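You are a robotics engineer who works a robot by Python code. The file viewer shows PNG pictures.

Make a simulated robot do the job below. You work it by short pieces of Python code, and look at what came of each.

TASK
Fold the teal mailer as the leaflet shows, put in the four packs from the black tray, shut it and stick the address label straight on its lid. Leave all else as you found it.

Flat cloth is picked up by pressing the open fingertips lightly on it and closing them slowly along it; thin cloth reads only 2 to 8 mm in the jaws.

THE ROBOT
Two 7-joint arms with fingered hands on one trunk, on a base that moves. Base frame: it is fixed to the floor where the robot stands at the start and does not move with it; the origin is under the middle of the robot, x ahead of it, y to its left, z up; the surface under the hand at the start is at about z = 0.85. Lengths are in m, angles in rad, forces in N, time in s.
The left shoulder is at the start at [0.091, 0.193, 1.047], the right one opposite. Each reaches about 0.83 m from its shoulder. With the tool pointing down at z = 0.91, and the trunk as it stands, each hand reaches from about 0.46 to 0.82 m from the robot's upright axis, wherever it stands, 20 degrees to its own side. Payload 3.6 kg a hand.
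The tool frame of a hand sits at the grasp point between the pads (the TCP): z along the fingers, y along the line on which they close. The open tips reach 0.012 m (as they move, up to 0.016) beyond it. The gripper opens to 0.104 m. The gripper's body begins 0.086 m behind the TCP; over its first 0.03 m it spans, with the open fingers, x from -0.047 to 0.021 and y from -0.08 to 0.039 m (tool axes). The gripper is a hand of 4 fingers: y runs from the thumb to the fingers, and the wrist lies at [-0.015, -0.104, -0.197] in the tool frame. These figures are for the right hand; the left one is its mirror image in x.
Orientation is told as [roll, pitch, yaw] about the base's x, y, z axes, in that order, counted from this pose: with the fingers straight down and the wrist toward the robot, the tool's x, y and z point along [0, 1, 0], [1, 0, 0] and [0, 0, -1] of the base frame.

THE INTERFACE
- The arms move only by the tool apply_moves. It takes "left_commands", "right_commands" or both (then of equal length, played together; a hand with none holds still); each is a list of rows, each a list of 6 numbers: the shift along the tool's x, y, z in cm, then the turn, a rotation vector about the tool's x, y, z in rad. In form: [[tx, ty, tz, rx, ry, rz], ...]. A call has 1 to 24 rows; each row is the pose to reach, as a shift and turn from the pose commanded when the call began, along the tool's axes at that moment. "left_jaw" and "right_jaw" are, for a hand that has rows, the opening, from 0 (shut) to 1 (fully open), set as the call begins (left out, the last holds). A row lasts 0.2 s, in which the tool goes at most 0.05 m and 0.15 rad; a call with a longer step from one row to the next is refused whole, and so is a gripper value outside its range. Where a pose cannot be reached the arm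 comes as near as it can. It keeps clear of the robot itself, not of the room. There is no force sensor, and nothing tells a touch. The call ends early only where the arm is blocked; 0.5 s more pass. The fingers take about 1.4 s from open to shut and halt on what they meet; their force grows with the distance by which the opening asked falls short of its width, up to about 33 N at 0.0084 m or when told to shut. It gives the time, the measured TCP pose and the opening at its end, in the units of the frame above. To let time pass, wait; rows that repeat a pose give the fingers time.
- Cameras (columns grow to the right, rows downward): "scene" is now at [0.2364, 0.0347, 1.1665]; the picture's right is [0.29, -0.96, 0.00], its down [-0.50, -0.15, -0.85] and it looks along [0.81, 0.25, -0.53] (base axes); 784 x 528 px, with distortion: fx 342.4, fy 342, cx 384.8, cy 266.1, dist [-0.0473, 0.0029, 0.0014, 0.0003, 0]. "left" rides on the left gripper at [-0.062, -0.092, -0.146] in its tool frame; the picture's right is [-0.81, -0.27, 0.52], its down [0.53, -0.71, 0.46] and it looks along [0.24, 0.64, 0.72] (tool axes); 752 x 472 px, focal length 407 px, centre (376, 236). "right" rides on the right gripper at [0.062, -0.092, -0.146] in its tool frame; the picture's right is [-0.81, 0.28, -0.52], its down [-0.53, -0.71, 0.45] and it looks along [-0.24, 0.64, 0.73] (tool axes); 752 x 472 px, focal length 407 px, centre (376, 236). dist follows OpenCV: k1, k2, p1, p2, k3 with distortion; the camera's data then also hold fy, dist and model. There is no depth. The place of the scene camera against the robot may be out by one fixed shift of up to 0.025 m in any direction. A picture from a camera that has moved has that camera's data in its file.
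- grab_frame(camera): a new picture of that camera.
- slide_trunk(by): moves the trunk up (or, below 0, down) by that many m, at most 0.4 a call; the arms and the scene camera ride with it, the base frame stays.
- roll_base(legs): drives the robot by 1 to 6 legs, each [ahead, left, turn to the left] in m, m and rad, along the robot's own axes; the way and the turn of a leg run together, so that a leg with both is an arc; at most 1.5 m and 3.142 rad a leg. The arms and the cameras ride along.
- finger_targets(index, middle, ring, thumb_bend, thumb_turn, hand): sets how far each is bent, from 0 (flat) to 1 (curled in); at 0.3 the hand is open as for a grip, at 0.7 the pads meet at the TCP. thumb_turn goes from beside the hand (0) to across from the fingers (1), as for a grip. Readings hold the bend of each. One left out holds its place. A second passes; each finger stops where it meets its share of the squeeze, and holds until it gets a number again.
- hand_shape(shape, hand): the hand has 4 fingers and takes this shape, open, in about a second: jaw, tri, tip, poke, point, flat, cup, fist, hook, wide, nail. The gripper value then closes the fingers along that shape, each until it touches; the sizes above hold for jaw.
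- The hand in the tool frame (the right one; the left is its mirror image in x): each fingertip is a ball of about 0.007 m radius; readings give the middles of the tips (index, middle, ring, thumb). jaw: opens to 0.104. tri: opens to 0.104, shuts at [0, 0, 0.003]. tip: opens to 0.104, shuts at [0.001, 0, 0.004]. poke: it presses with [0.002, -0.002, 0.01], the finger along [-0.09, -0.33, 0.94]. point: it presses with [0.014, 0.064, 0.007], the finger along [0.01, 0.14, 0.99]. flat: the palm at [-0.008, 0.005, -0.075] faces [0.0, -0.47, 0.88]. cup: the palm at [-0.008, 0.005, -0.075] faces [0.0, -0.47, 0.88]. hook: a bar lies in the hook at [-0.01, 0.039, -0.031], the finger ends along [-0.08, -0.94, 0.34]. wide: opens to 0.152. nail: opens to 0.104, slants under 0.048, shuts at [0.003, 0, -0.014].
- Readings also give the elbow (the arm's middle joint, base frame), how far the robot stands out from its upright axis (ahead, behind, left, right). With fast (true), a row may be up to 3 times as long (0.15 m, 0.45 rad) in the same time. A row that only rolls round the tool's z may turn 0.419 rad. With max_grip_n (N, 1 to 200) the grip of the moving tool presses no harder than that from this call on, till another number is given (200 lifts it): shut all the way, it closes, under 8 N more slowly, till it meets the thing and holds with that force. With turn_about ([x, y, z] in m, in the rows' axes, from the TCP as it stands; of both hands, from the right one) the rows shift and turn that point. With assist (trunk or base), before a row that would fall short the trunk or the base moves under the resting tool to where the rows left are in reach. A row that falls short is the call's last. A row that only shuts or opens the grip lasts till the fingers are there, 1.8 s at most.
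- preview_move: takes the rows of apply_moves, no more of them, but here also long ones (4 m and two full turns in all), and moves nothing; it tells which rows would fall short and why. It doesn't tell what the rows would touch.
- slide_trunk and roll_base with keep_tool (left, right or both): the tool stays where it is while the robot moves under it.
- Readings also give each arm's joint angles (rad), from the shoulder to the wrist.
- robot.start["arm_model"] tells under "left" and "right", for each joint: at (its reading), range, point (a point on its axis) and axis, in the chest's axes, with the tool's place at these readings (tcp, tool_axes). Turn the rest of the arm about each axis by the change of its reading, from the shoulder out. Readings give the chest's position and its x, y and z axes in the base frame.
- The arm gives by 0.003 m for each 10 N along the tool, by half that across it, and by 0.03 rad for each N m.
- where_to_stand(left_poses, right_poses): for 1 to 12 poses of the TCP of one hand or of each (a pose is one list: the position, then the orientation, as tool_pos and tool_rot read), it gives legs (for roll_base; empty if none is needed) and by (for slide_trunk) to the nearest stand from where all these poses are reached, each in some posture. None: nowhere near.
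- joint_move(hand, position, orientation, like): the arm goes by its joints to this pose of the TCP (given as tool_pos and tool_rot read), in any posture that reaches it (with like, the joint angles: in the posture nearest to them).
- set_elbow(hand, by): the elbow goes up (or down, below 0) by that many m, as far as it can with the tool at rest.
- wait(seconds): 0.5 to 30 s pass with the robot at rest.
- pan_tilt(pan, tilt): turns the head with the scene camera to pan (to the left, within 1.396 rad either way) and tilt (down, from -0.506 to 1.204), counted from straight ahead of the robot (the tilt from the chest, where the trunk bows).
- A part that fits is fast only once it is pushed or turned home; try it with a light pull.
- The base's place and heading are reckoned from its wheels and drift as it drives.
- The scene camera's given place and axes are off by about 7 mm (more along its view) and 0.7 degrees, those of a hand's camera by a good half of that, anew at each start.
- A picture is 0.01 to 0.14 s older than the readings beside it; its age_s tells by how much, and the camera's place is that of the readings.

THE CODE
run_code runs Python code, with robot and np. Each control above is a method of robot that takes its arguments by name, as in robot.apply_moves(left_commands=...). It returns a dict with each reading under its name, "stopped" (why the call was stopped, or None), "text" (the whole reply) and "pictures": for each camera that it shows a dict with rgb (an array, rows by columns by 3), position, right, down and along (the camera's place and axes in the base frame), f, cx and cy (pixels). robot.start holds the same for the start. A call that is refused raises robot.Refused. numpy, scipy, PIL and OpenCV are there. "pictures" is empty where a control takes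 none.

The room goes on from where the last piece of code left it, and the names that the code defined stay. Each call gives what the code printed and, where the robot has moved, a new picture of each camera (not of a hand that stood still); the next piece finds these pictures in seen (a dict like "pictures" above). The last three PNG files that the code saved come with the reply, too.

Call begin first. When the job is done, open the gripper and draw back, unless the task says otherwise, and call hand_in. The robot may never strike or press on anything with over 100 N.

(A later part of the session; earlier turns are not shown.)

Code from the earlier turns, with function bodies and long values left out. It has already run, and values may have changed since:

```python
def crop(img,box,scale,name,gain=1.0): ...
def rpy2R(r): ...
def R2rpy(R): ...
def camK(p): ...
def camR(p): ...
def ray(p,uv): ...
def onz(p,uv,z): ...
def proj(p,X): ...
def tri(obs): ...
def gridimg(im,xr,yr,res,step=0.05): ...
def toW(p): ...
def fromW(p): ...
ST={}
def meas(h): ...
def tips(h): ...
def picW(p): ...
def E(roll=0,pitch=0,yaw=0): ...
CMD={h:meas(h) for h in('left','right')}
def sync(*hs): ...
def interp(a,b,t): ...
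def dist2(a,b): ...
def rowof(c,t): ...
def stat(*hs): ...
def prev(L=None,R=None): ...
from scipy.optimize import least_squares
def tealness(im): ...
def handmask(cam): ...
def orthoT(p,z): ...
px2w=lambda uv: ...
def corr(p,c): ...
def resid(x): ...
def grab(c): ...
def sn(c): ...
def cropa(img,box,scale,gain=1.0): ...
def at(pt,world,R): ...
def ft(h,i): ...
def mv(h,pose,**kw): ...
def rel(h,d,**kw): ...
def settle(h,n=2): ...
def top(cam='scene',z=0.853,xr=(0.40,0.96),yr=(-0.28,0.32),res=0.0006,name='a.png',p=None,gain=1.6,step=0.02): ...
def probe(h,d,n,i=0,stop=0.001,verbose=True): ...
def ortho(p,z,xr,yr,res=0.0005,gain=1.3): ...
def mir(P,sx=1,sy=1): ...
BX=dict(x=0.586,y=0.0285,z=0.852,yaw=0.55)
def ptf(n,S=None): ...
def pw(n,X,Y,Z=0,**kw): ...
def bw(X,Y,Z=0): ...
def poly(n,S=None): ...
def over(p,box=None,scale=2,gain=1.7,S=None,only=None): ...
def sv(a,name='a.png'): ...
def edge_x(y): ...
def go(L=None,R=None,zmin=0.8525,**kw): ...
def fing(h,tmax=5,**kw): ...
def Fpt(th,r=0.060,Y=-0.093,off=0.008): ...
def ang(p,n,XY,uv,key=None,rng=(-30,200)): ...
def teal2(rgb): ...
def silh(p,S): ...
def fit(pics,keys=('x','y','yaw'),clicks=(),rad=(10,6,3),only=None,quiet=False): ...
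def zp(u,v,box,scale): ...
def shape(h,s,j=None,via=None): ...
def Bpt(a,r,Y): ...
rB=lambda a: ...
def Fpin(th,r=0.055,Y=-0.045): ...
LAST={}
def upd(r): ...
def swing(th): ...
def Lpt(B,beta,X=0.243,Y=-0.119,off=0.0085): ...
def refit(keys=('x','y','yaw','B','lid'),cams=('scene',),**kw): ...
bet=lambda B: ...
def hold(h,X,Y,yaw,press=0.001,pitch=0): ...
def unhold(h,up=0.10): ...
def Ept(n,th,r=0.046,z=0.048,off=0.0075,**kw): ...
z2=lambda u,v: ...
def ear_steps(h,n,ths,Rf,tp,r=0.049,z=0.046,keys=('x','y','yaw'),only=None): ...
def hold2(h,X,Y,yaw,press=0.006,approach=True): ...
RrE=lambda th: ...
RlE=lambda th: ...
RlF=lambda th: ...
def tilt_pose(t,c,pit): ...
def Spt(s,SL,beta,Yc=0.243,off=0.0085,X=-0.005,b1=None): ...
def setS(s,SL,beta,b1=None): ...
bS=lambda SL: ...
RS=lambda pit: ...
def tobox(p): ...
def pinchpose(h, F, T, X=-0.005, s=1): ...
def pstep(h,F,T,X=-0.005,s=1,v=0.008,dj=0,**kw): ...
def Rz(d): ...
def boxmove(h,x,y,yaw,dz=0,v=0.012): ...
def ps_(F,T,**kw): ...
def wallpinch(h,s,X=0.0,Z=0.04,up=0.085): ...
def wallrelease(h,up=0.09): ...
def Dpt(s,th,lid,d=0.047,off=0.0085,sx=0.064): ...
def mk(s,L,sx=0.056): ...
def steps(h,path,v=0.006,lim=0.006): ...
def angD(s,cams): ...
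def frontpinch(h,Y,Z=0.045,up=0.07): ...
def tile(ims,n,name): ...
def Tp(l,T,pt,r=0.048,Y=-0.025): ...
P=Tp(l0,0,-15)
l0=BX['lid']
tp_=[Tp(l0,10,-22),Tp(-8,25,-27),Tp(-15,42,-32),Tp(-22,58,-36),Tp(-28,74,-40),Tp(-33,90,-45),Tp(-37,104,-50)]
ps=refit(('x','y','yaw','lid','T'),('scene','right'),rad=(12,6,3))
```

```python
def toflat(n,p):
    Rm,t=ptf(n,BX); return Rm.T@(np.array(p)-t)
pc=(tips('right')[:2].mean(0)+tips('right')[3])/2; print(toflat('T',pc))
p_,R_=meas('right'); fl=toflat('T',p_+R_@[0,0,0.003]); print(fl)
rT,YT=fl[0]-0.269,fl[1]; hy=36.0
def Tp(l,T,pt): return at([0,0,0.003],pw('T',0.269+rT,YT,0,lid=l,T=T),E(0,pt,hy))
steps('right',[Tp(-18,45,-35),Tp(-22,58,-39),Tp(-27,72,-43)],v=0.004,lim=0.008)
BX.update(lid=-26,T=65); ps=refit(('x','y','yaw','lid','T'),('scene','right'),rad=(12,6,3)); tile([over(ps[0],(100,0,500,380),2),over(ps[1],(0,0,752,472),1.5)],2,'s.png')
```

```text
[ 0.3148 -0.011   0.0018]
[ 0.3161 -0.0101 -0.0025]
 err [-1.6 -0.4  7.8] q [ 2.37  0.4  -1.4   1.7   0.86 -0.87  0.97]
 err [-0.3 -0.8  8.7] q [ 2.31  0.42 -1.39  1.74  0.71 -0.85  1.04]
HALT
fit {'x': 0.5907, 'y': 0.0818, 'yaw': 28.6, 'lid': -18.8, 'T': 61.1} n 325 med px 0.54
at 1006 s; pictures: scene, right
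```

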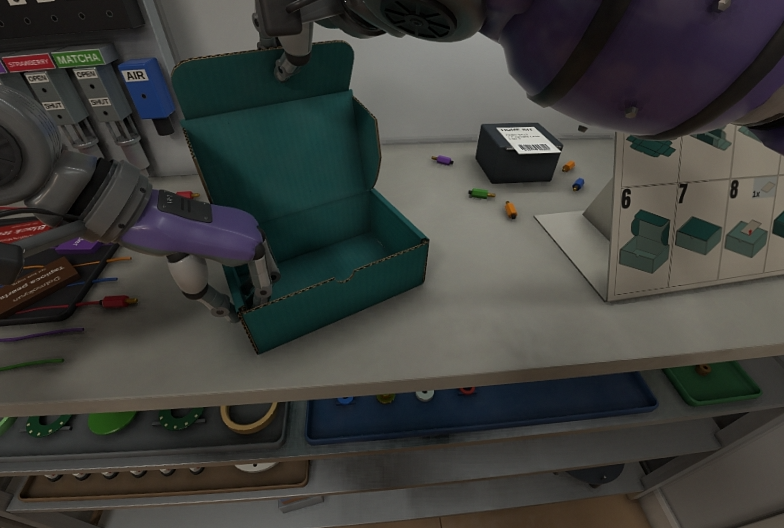

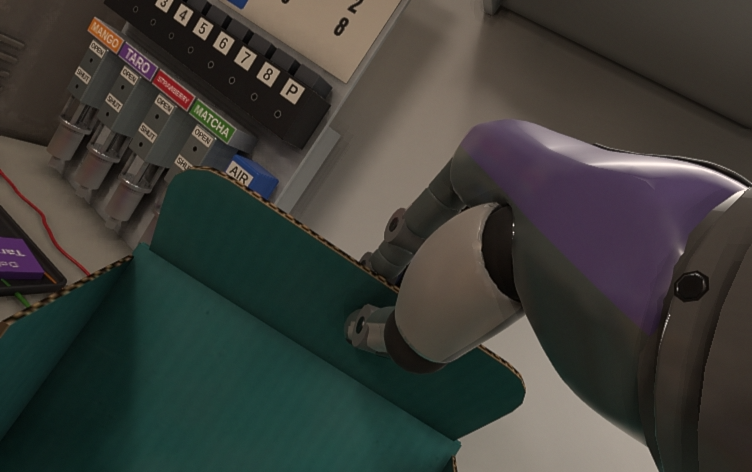

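```python
tile([over(ps[0],(140,0,460,380),2.2),over(ps[1],(0,100,560,472),1.6)],2,'s.png'); stat('right','left'); print(toflat('T',(tips('right')[:2].mean(0)+tips('right')[3])/2))
```

```text
right pos [0.6627 0.1116 1.0943] rpy [ -0.1 -39.7  36.4] err mm [-0.3 -0.8  8.7] deg 0.8 gap 0.0 bend [0.7, 0.71, 0.71, 0.66, 1.0] q [2.314, 0.415, -1.386, 1.744, 0.707, -0.846, 1.044]
left pos [0.5037 0.1511 0.9004] rpy [  0.1  -0.2 -66.7] err mm [ 1.9 -0.3  2.4] deg 0.2 gap 0.0019 bend [0.7, 0.7, 0.71, 0.66, 1.0] q [2.105, 1.138, -1.388, 2.07, 1.761, -1.059, -0.258]
[ 0.3162 -0.0096 -0.0102]
at 1006 s; pictures: s.png
```

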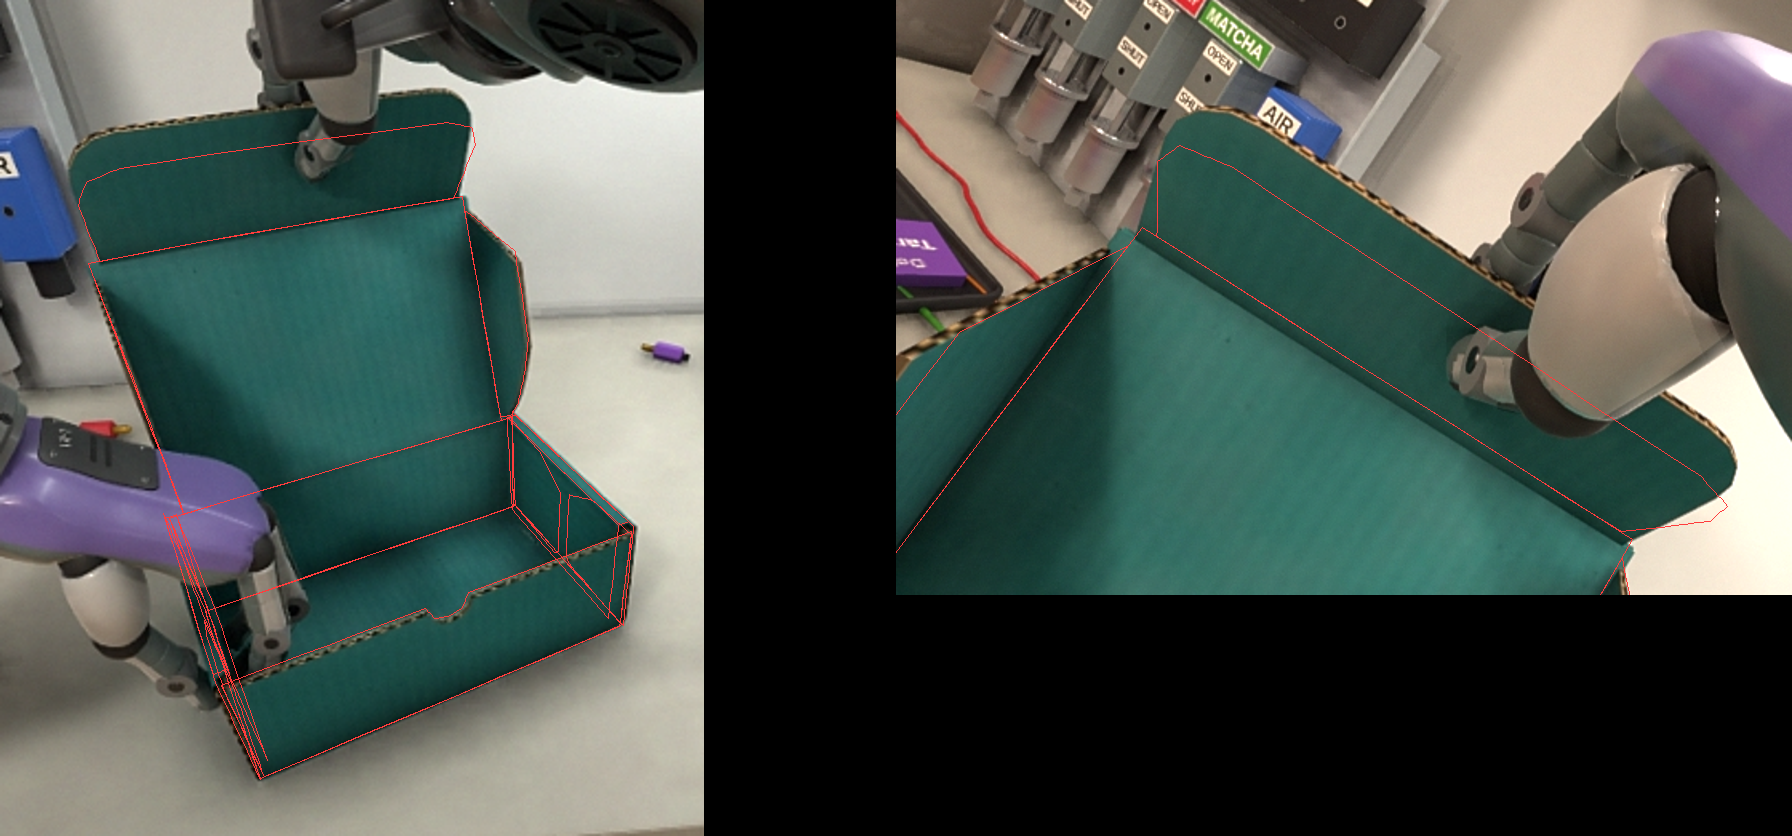

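```python
def linkIK():
    p_,R_=meas('right'); q=p_+R_@[0,0,0.003]
    so=least_squares(lambda x: (pw('T',0.269+rT,x[2]*0.001,0,lid=x[0],T=x[1])-q)*1000,[-20,60,YT*1000]); return so.x.round(1)
print(linkIK())
for P in [Tp(-25,66,-41),Tp(-28,75,-44),Tp(-31,84,-47)]:
    ok=steps('right',[P],v=0.004,lim=0.011); print(linkIK())
    if not ok: break
x=linkIK(); BX.update(lid=x[0],T=x[1]); ps=refit(('x','y','yaw','lid'),('scene',),rad=(6,3),only=['base','F','SR','SL','lid','dR','dL','B']); pr=grab('right'); tile([over(ps[0],(140,0,460,380),2.2),over(pr,(0,100,560,472),1.6)],2,'s.png')
```

```text
[-17.5  40.4  -8. ]
 err [-2.2  2.   8.2] q [ 2.28  0.42 -1.38  1.76  0.63 -0.83  1.07]
[-21.3  51.9  -7.3]
 err [-2.1  2.   6. ] q [ 2.22  0.43 -1.38  1.78  0.51 -0.8   1.13]
[-25.7  66.2  -7.3]
 err [-2.8  1.   5.9] q [ 2.16  0.43 -1.36  1.79  0.39 -0.78  1.17]
[-28.7  76.3  -7.9]
fit {'x': 0.591, 'y': 0.0812, 'yaw': 28.3, 'lid': -35.8} n 240 med px 0.54
at 1008 s; pictures: scene, right, s.png
```

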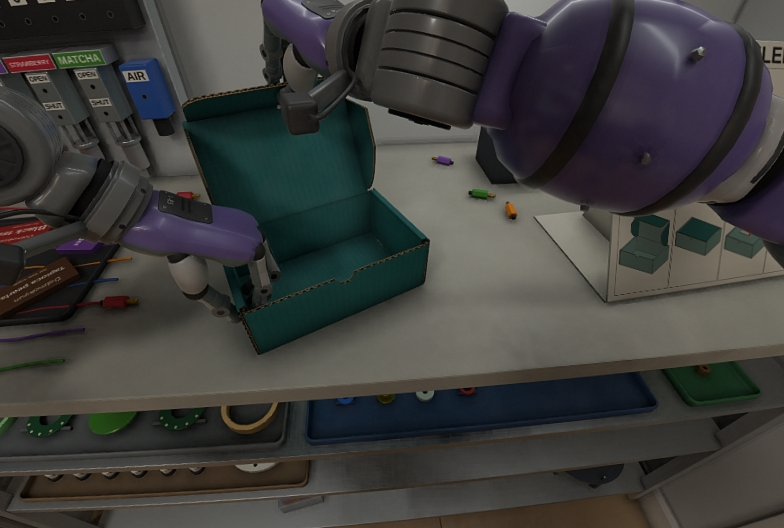

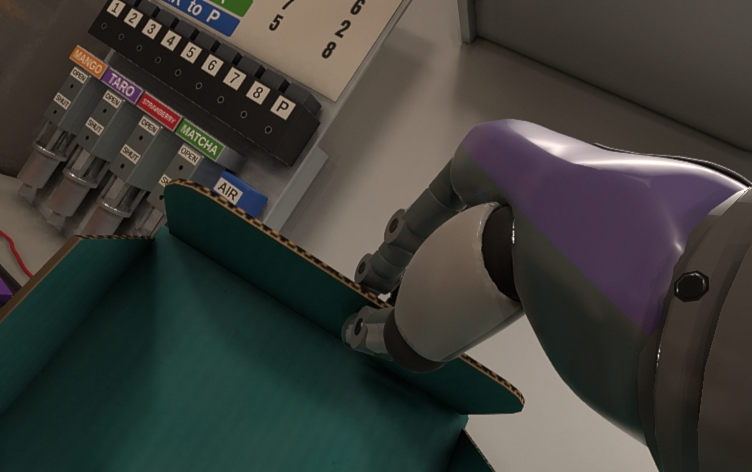

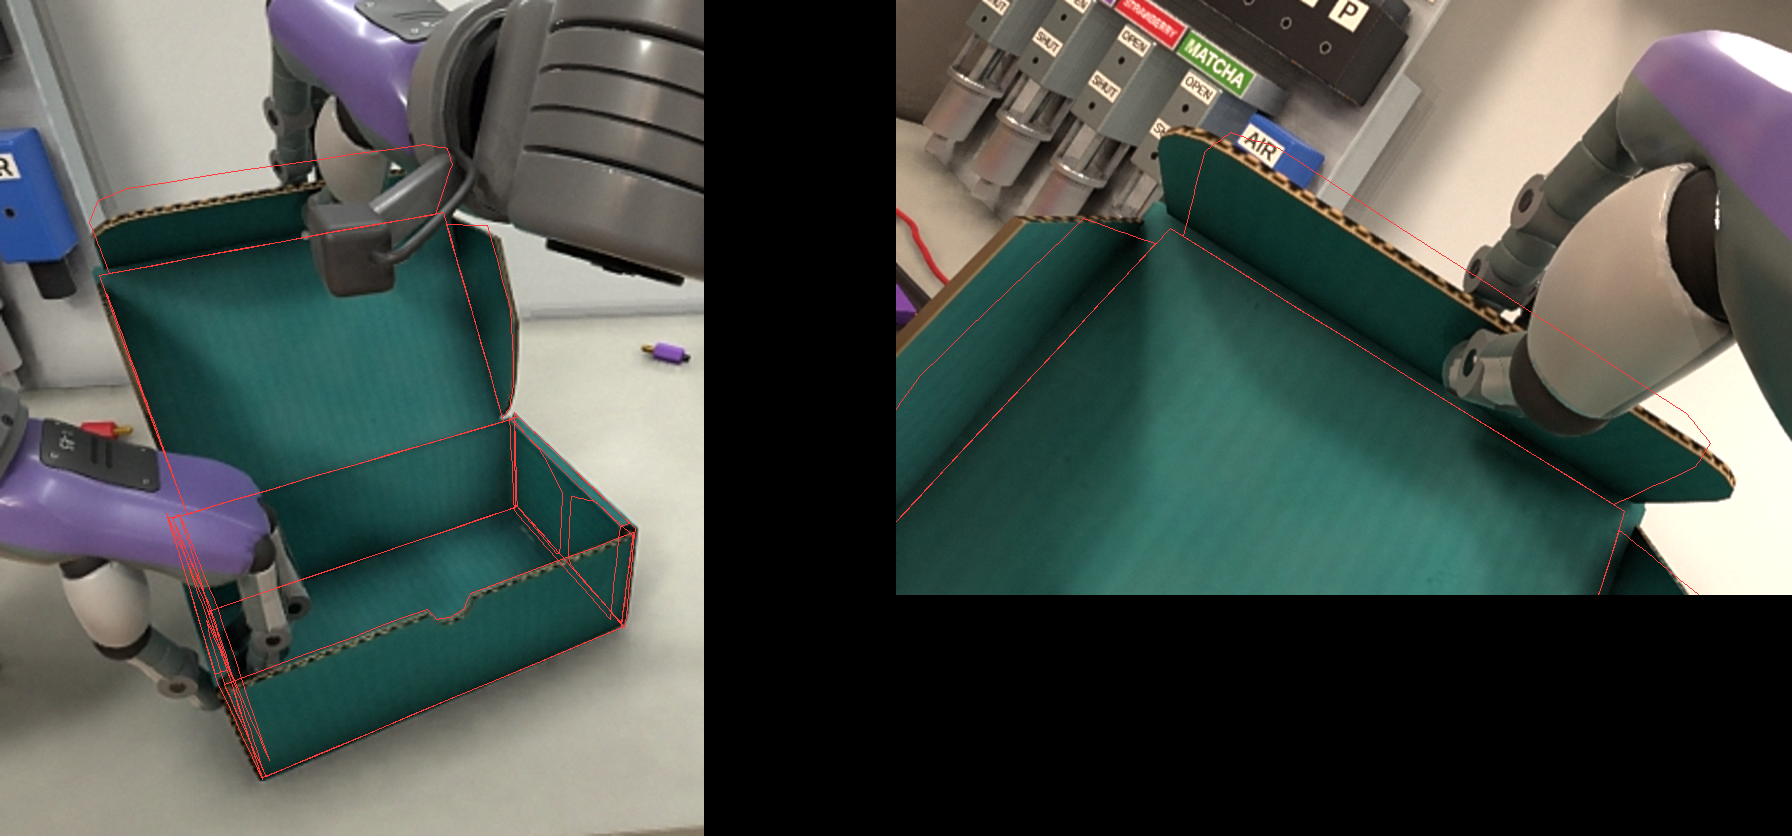

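```python
for P in [Tp(-35,94,-52),Tp(-39,103,-57)]:
    ok=steps('right',[P],v=0.004,lim=0.011); print(linkIK())
    if not ok: break
x=linkIK(); BX.update(lid=x[0],T=x[1]); p1=grab('scene'); pr=grab('right'); a=over(p1,(140,0,460,380),2.2); b=over(pr,(0,100,560,472),1.6)
go(R=[Tp(-33,88,-50),Tp(-28,74,-44),Tp(-24,64,-40)],v=0.005); stat('right')
go(R=(None,None),rj=0.4,hold=5,max_grip_n=200)
rel('right',CMD['right'][1]@[0,0,-0.05],v=0.012)
tile([a,b],2,'s.png')
```

```text
err [-0.4  0.8  4.6] q [ 2.05  0.43 -1.32  1.8   0.19 -0.75  1.23]
[-34.   88.2  -9.2]
 err [-0.4  1.   4.5] q [ 1.94  0.42 -1.28  1.8   0.   -0.7   1.29]
[-38.1  97.5  -9.1]
right pos [0.6656 0.1084 1.0822] rpy [  0.2 -40.2  35.6] err mm [-0.5 -1.4  0.4] deg 0.4 gap 0.0 bend [0.71, 0.72, 0.72, 0.66, 1.0] q [2.278, 0.426, -1.403, 1.754, 0.642, -0.826, 1.082]
at 1017 s; pictures: scene, right, s.png
```

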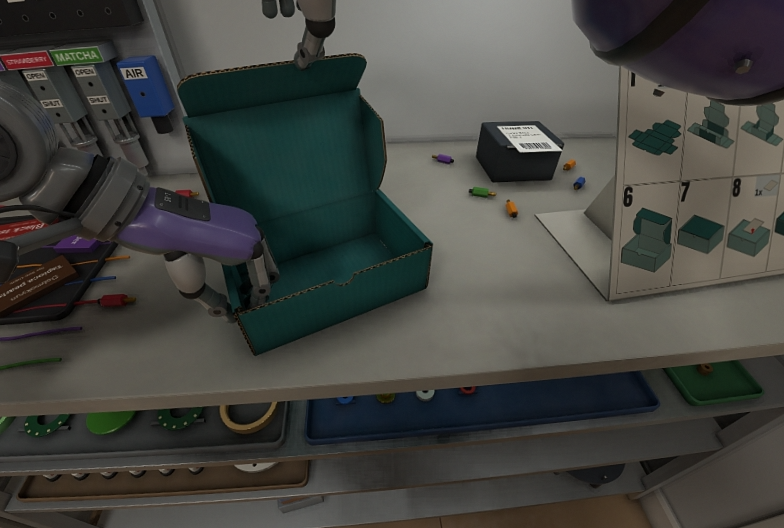

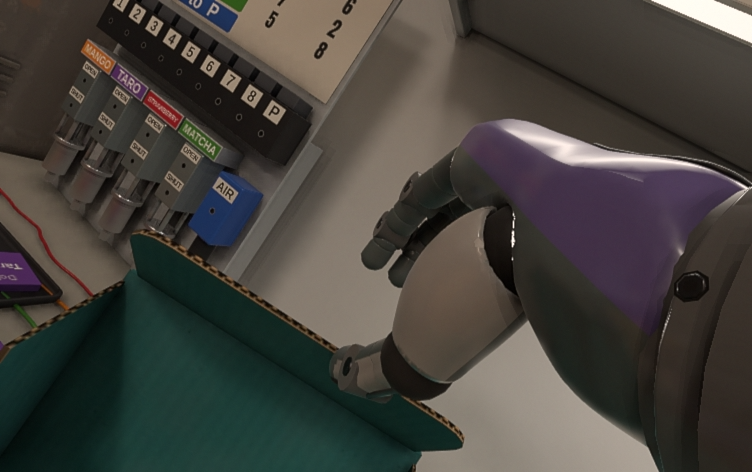

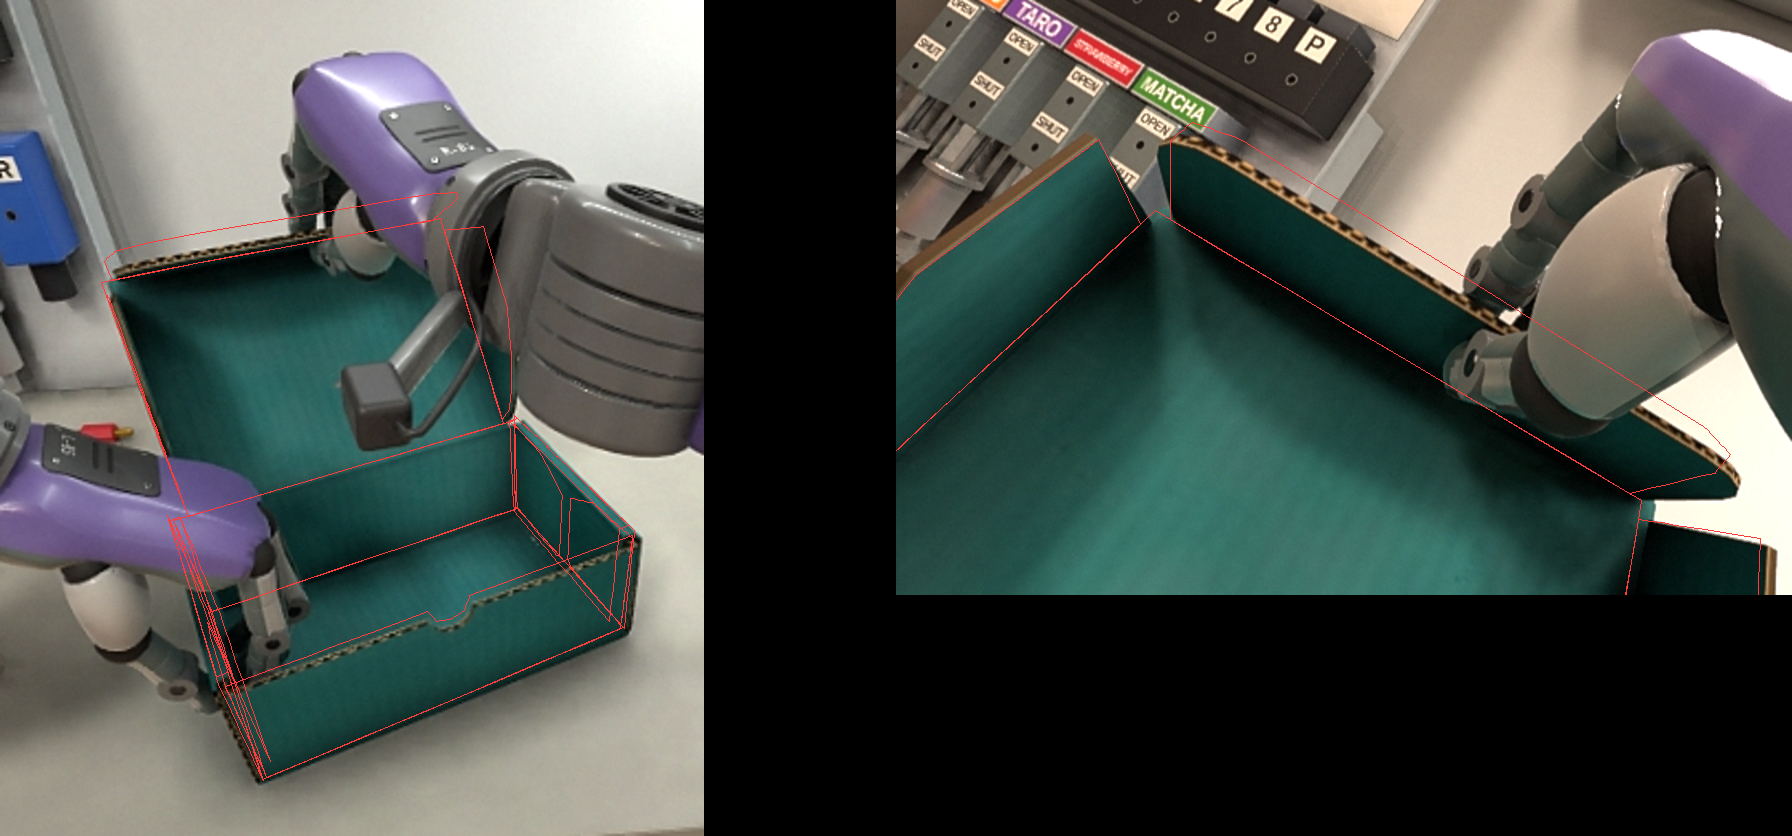

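```python
mv('right',(np.array([0.54,-0.03,1.07]),E(0,-25,30)))
BX.update(lid=-17,T=60,x=0.588,y=0.078,yaw=26)
ps=refit(('x','y','yaw','B','lid','T'),('scene','right'),rad=(12,6,3)); tile([over(ps[0],(140,0,460,380),2.2),over(ps[1],(0,0,560,472),1.6)],2,'s.png')
```

```text
fit {'x': 0.5882, 'y': 0.081, 'yaw': 28.4, 'B': 80.2, 'lid': 3.8, 'T': 55.0} n 502 med px 0.77
at 1018 s; pictures: scene, right, s.png
```

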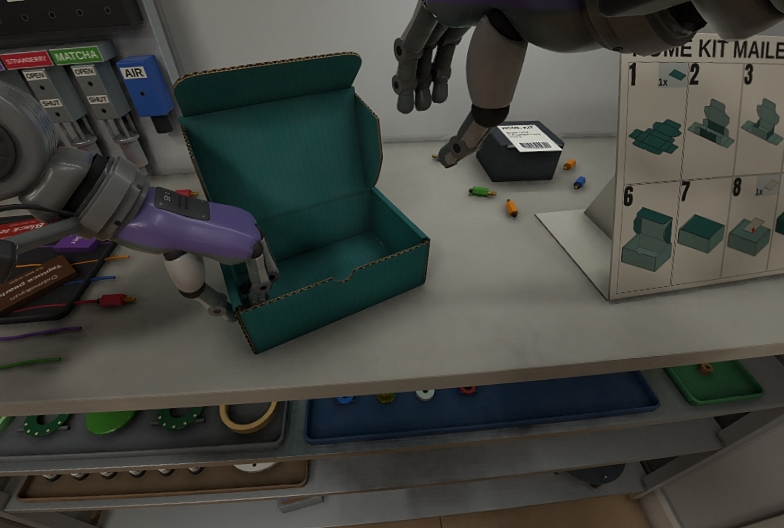

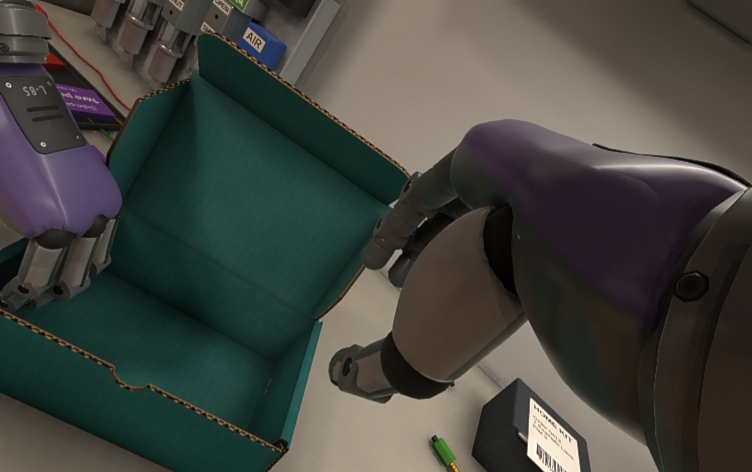

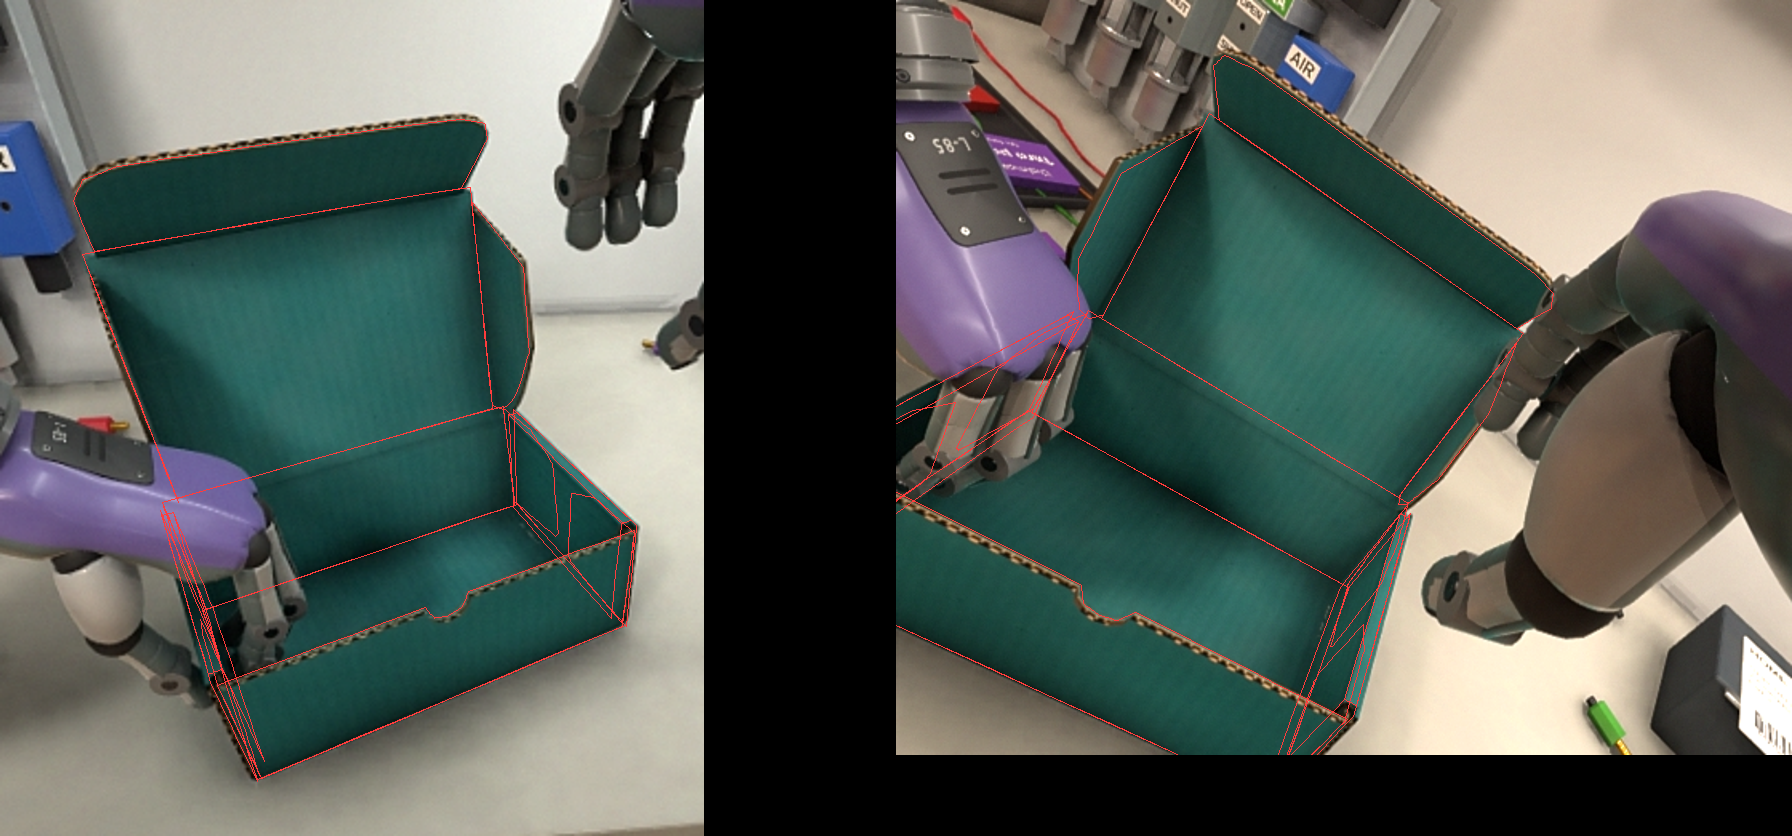

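```python
BX.update(B=87,lid=-8,T=58)
shape('right','point'); tP=np.array(ST['right_fingertips'][0])
path=[at(tP,pw('lid',0.1394+0.095,-0.015,o,lid=a),E(0,pt,BX['yaw'])) for a,o,pt in [(-8,0.09,-42),(-8,0.0085,-42),(-22,0.0085,-36),(-38,0.0085,-29),(-54,0.0085,-22),(-70,0.0085,-16)]]
prev(R=path)
mv('right',(path[0][0]+[0,-0.05,0.0],path[0][1])); mv('right',path[0]); mv('right',path[1],v=0.015)
steps('right',path[2:],v=0.008,lim=0.009); p1=grab('scene')
go(R=path[-2:1:-1],v=0.012); mv('right',path[0]); mv('right',(np.array([0.52,-0.06,1.03]),E(0,-20,28)))
BX.update(lid=-38); ps=refit(('x','y','yaw','lid','T'),('scene','right'),rad=(12,6,3)); tile([cropa(p1['rgb'],(140,0,460,380),2.2,1.7),over(ps[0],(140,0,460,380),2.2)],2,'s.png')
```

```text
right point [0.29, 1.0, 1.0, 0.99, 0.87] [[0.0142, 0.0628, -0.0005], [-0.01, -0.0074, -0.057], [-0.0251, -0.01, -0.0632], [0.0183, 0.0306, -0.0272]]
every row is in reach
right fingertips at the last pose, as now bent (base frame): [[0.809, 0.297, 0.96], [0.734, 0.254, 0.996], [0.733, 0.239, 1.0], [0.771, 0.292, 0.977]]
 err [ 0.6 -0.5  0.9] q [ 2.16  0.49 -1.51  1.93  0.39 -0.99  1.31]
 err [-0.4 -0.3 -0.7] q [ 2.22  0.41 -1.54  1.78  0.6  -0.96  1.2 ]
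 err [ 0.2 -1.5  1.4] q [ 2.26  0.34 -1.55  1.62  0.8  -0.94  1.06]
 err [ 1.1 -0.5  1.3] q [ 2.3   0.27 -1.6   1.48  0.98 -0.92  0.95]
fit {'x': 0.5883, 'y': 0.0808, 'yaw': 28.1, 'lid': -39.2, 'T': 56.8} n 558 med px 0.69
at 1033 s; pictures: scene, right, s.png
```

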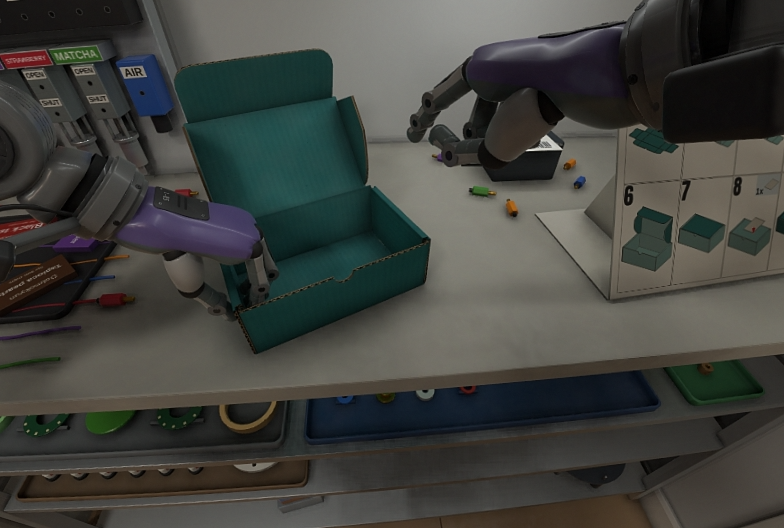

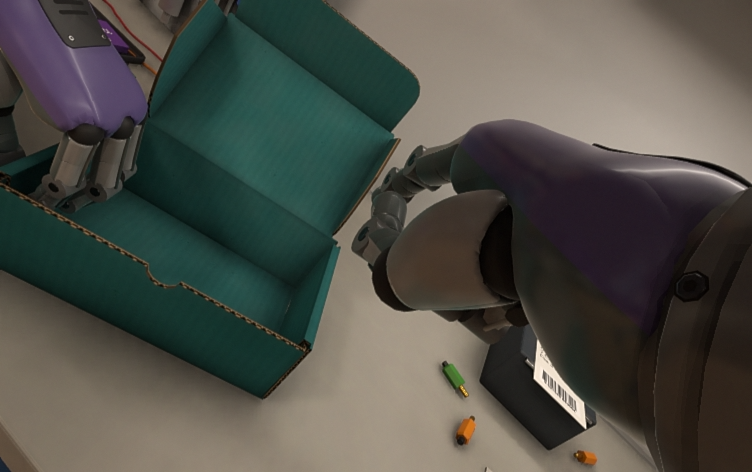

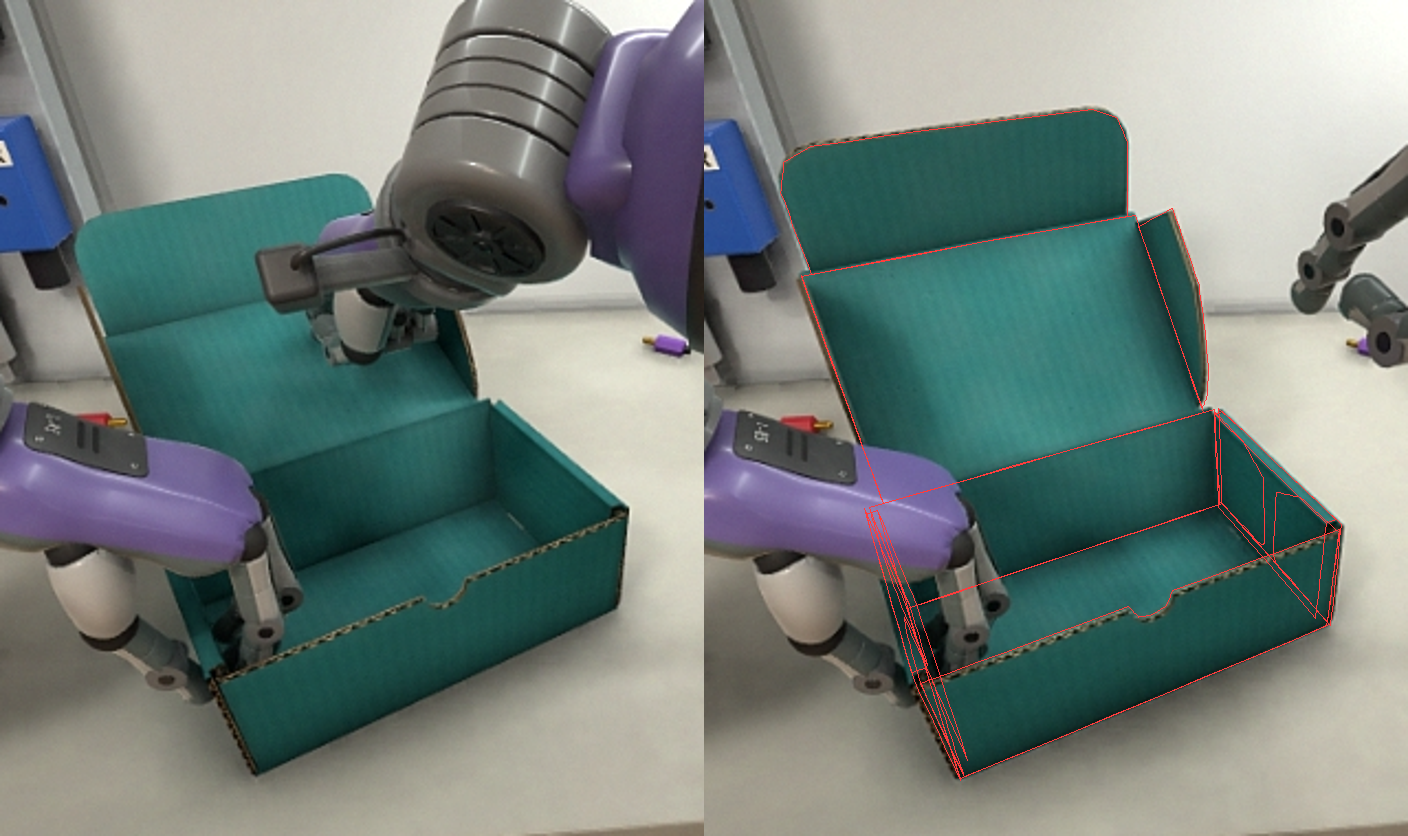

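```python
mv('right',(np.array([0.48,-0.14,1.02]),E(0,-10,20)))
c0=np.array([BX['x'],BX['y']]); y0=BX['yaw']
for i,t in enumerate((0.33,0.66,1)):
    c=c0+(np.array([0.58,0.16])-c0)*t; boxmove('left',c[0],c[1],y0+(-10-y0)*t,dz=0.001,v=0.012)
wallrelease('left',0.09)
mv('left',(np.array([0.50,0.33,1.03]),E(0,-5,-30)))
ps=refit(('x','y','yaw','lid'),('scene','left'),rad=(16,8,4)); sv(over(ps[0],(100,0,460,380),2.2),'s.png')
print({k:v for k,v in ST.items() if 'base' in k or 'stand' in k or 'out' in k or 'chest' in k})
```

```text
fit {'x': 0.5889, 'y': 0.1631, 'yaw': -4.5, 'lid': -38.6} n 636 med px 0.65
{'stands out': [0.527, 0.287, 0.566, 0.53], 'chest position': [0.1674, 0.3283, 1.0693], 'chest axes': [[0.7899, -0.2194, -0.5726], [0.2676, 0.9635, 0.0], [0.5518, -0.1532, 0.8198]], "left joints allow a turn about the tool's z of": [2.094, -1.745], "right joints allow a turn about the tool's z of": [1.92, -3.84], 'right hand out of reach, approached as far as the arm can': 'row 3 (row 3: joint 1, 5 at its end (1 is at the shoulder); short by 0.006 m and 0.017 rad)', 'left hand out of reach, approached as far as the arm can': 'row 8 (row 8: the arm is stretched; short by 0.006 m and 0.0 rad)'}
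at 1045 s; pictures: scene, right, left, s.png
```

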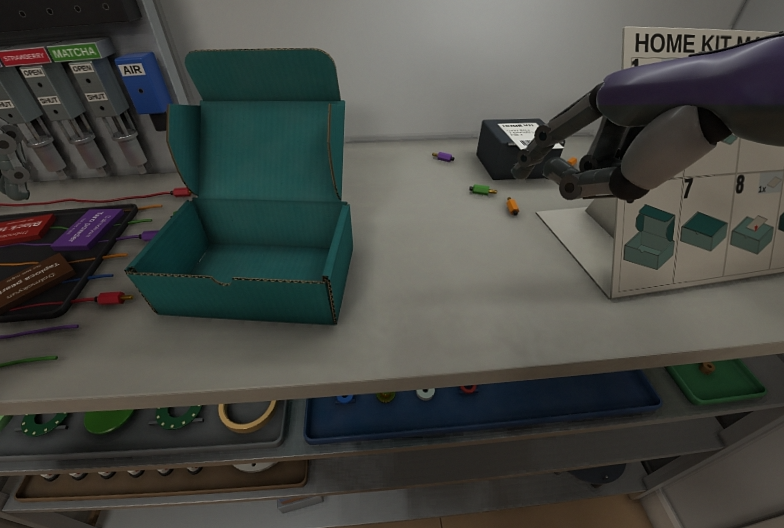

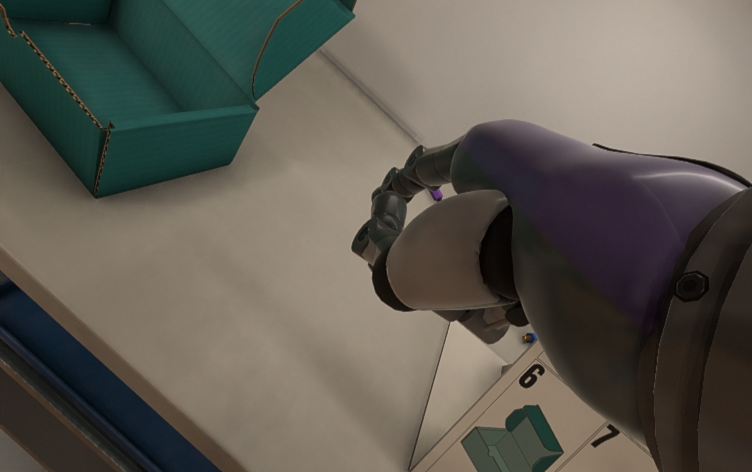

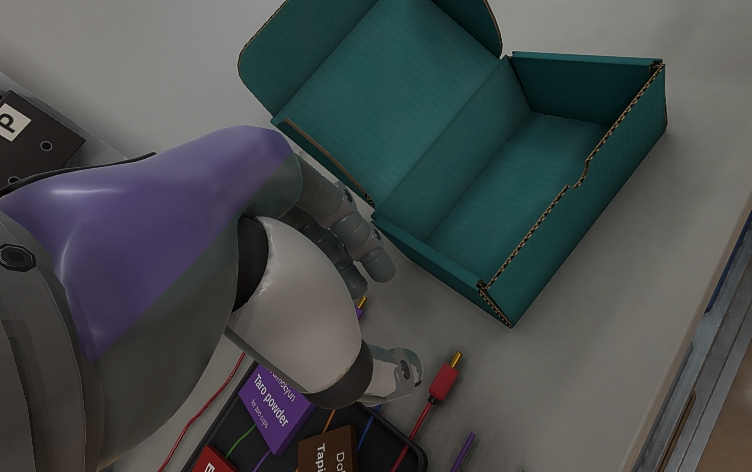

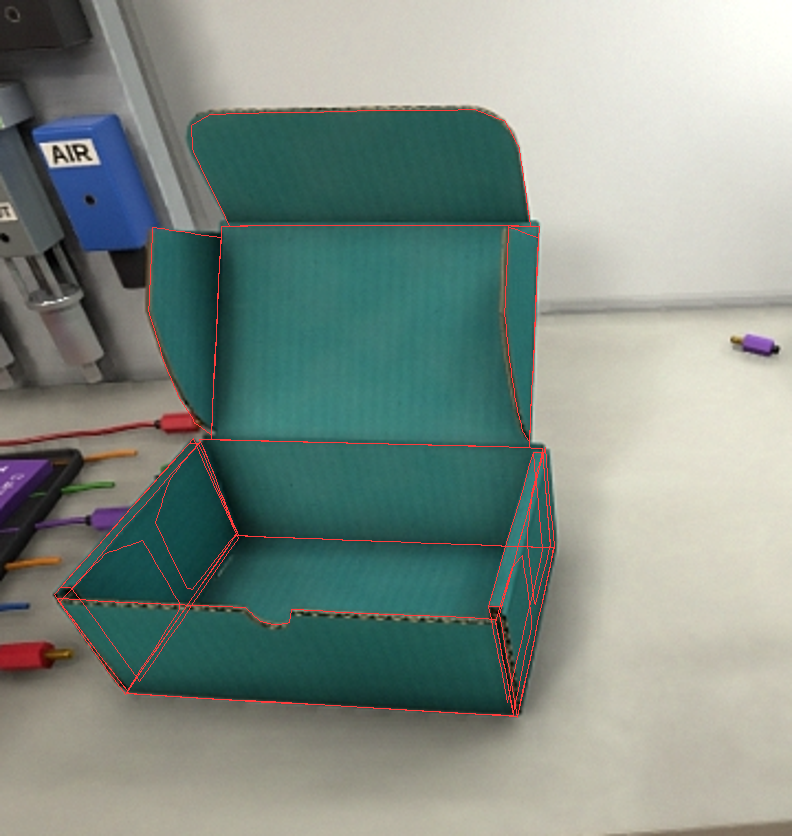

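```python
mv('left',(np.array([0.46,0.22,1.0]),E(0,0,-10)))
print(ST['left_elbow'],toW(ST['left_elbow']))
upd(robot.pan_tilt(pan=0.6,tilt=0.7)); p1=grab('scene'); sv(p1['rgb'],'a.png')
upd(robot.pan_tilt(pan=1.3,tilt=0.4)); p2=grab('scene'); sv(p2['rgb'],'b.png')
```

```text
[0.4132, 0.7618, 1.0914] [0.2307 0.4867 1.0914]
at 1049 s; pictures: scene, left, a.png, b.png
```

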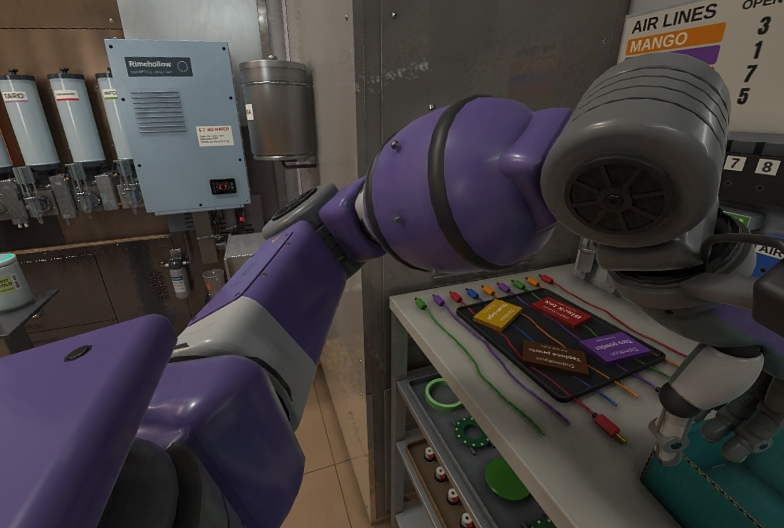

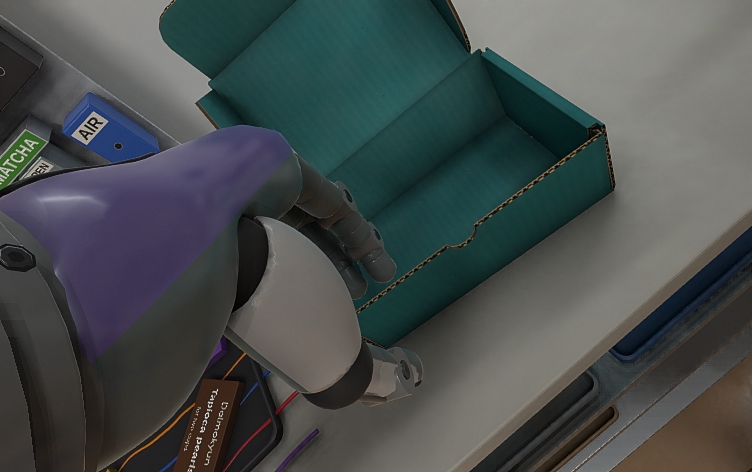

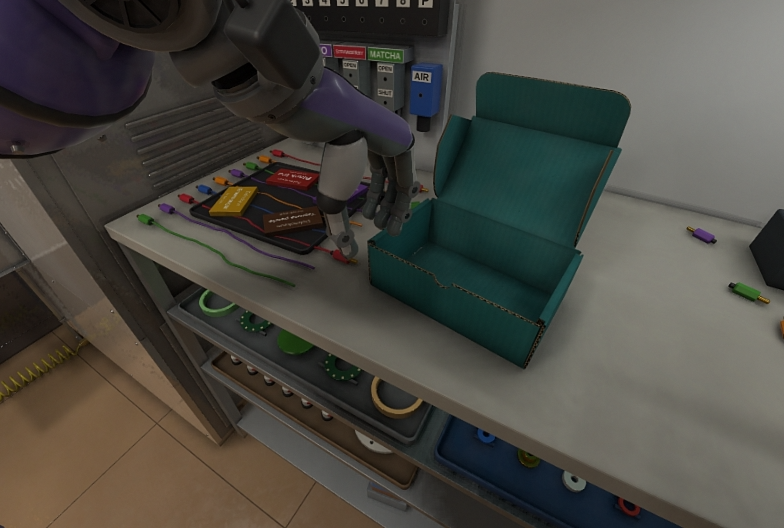

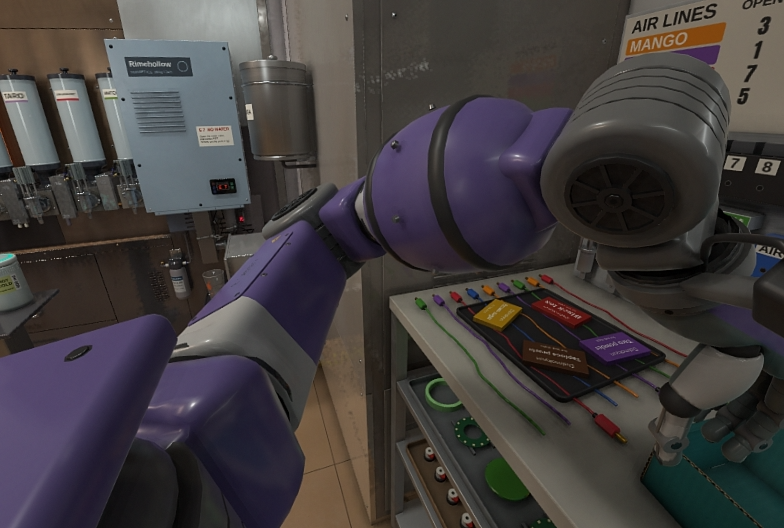

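```python
print('table corner',onz(p2,np.array([390,297.]),0.85),onz(p1,np.array([104,226.]),0.85))
print('table left/back',onz(p2,np.array([570,266.]),0.85))
print('cabinet foot',onz(p1,np.array([218,445.]),0.0),onz(p2,np.array([372,524.]),0.0), 'front face foot',onz(p1,np.array([80,365.]),0.0),onz(p2,np.array([315,375.]),0.0))
top(z=0.875,xr=(0.40,0.92),yr=(0.28,0.88),res=0.0006,p=p2,name='a.png',gain=1.8)
```

```text
table corner [0.3835 0.7722 0.85  ] [0.3901 0.7671 0.85  ]
table left/back [0.8989 0.7986 0.85  ]
cabinet foot [0.3335 0.8027 0.    ] [0.3284 0.7968 0.    ] front face foot [0.1976 1.549  0.    ] [0.2227 1.5838 0.    ]
at 1049 s; pictures: a.png
```

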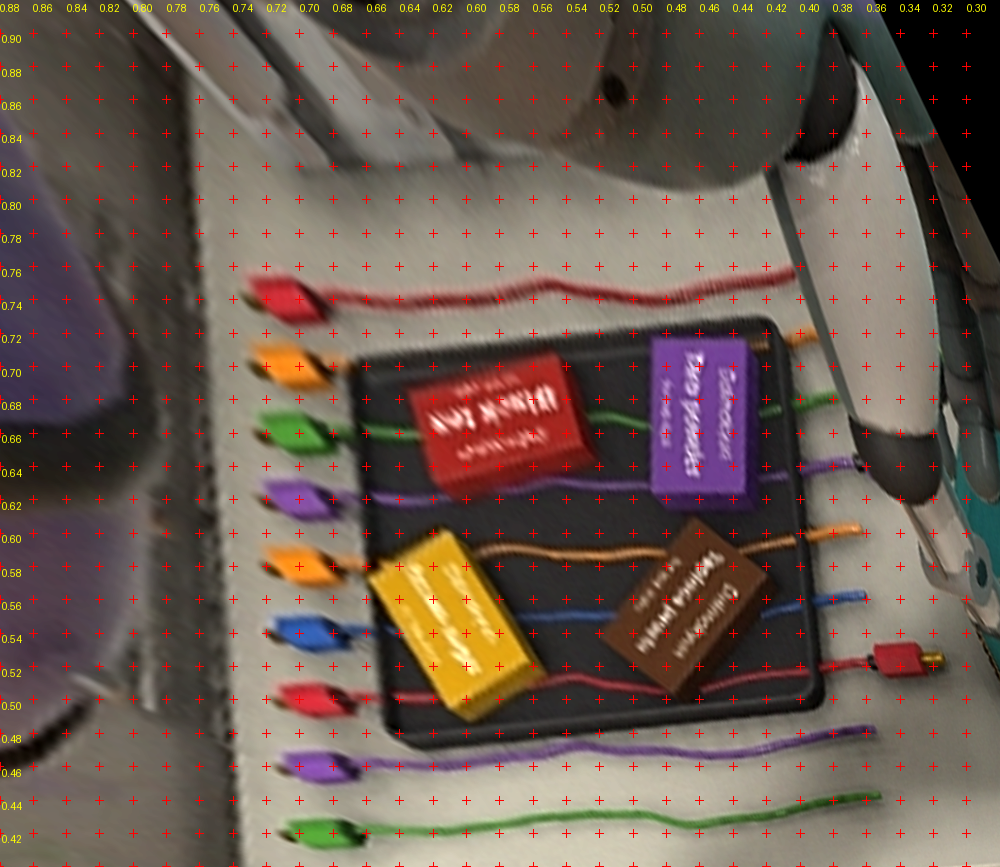

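```python
upd(robot.roll_base(legs=[[0,0.12,0]])); sync('left','right'); print(LAST['r']['text'][:600])
upd(robot.pan_tilt(pan=0.45,tilt=0.7))
go(L=(np.array([0.52,0.60,1.0]),E(0,10,-10)),lj=0.9)
pa=grab('left'); pb=grab('scene'); stat('left'); print(toW(ST['left_elbow']))
```

```text
time_s: 1051.4
left_tool_pos: [0.5962, 0.5596, 0.9983]
left_tool_rot: [0.004, -0.004, -0.441]
left_finger_gap: 0.0349
left_shape: jaw
left_bend: [0.57, 0.57, 0.57, 0.57, 1.0]
left_fingertips: [[-0.0068, 0.0247, 0.0039], [0.0114, 0.0243, 0.0039], [0.0283, 0.0238, 0.0001], [-0.0002, -0.0258, 0.0038]]
left_joint angles: [2.361, 1.307, -1.194, 2.388, 1.489, -1.522, 0.92]
left_elbow: [0.4491, 0.8823, 1.0908]
right_tool_pos: [0.5197, 0.2064, 1.0206]
right_tool_rot: [0.001, -0.178, 0.083]
right_finger_gap: 0.0
right_shape: point
right_bend: [0.29, 1.0, 1.0, 0.99, 0.87]
right_fingertips: [[0.0142, 0.0
left pos [0.5183 0.5989 1.0007] rpy [ -0.2  10.1 -10. ] err mm [-1.7 -1.1  0.7] deg 0.3 gap 0.0937 bend [0.34, 0.34, 0.34, 0.33, 0.97] q [2.211, 1.424, -1.131, 1.515, 1.59, -1.581, -0.072]
[0.1964 0.6185 1.08  ]
at 1055 s; pictures: scene, right, left
```

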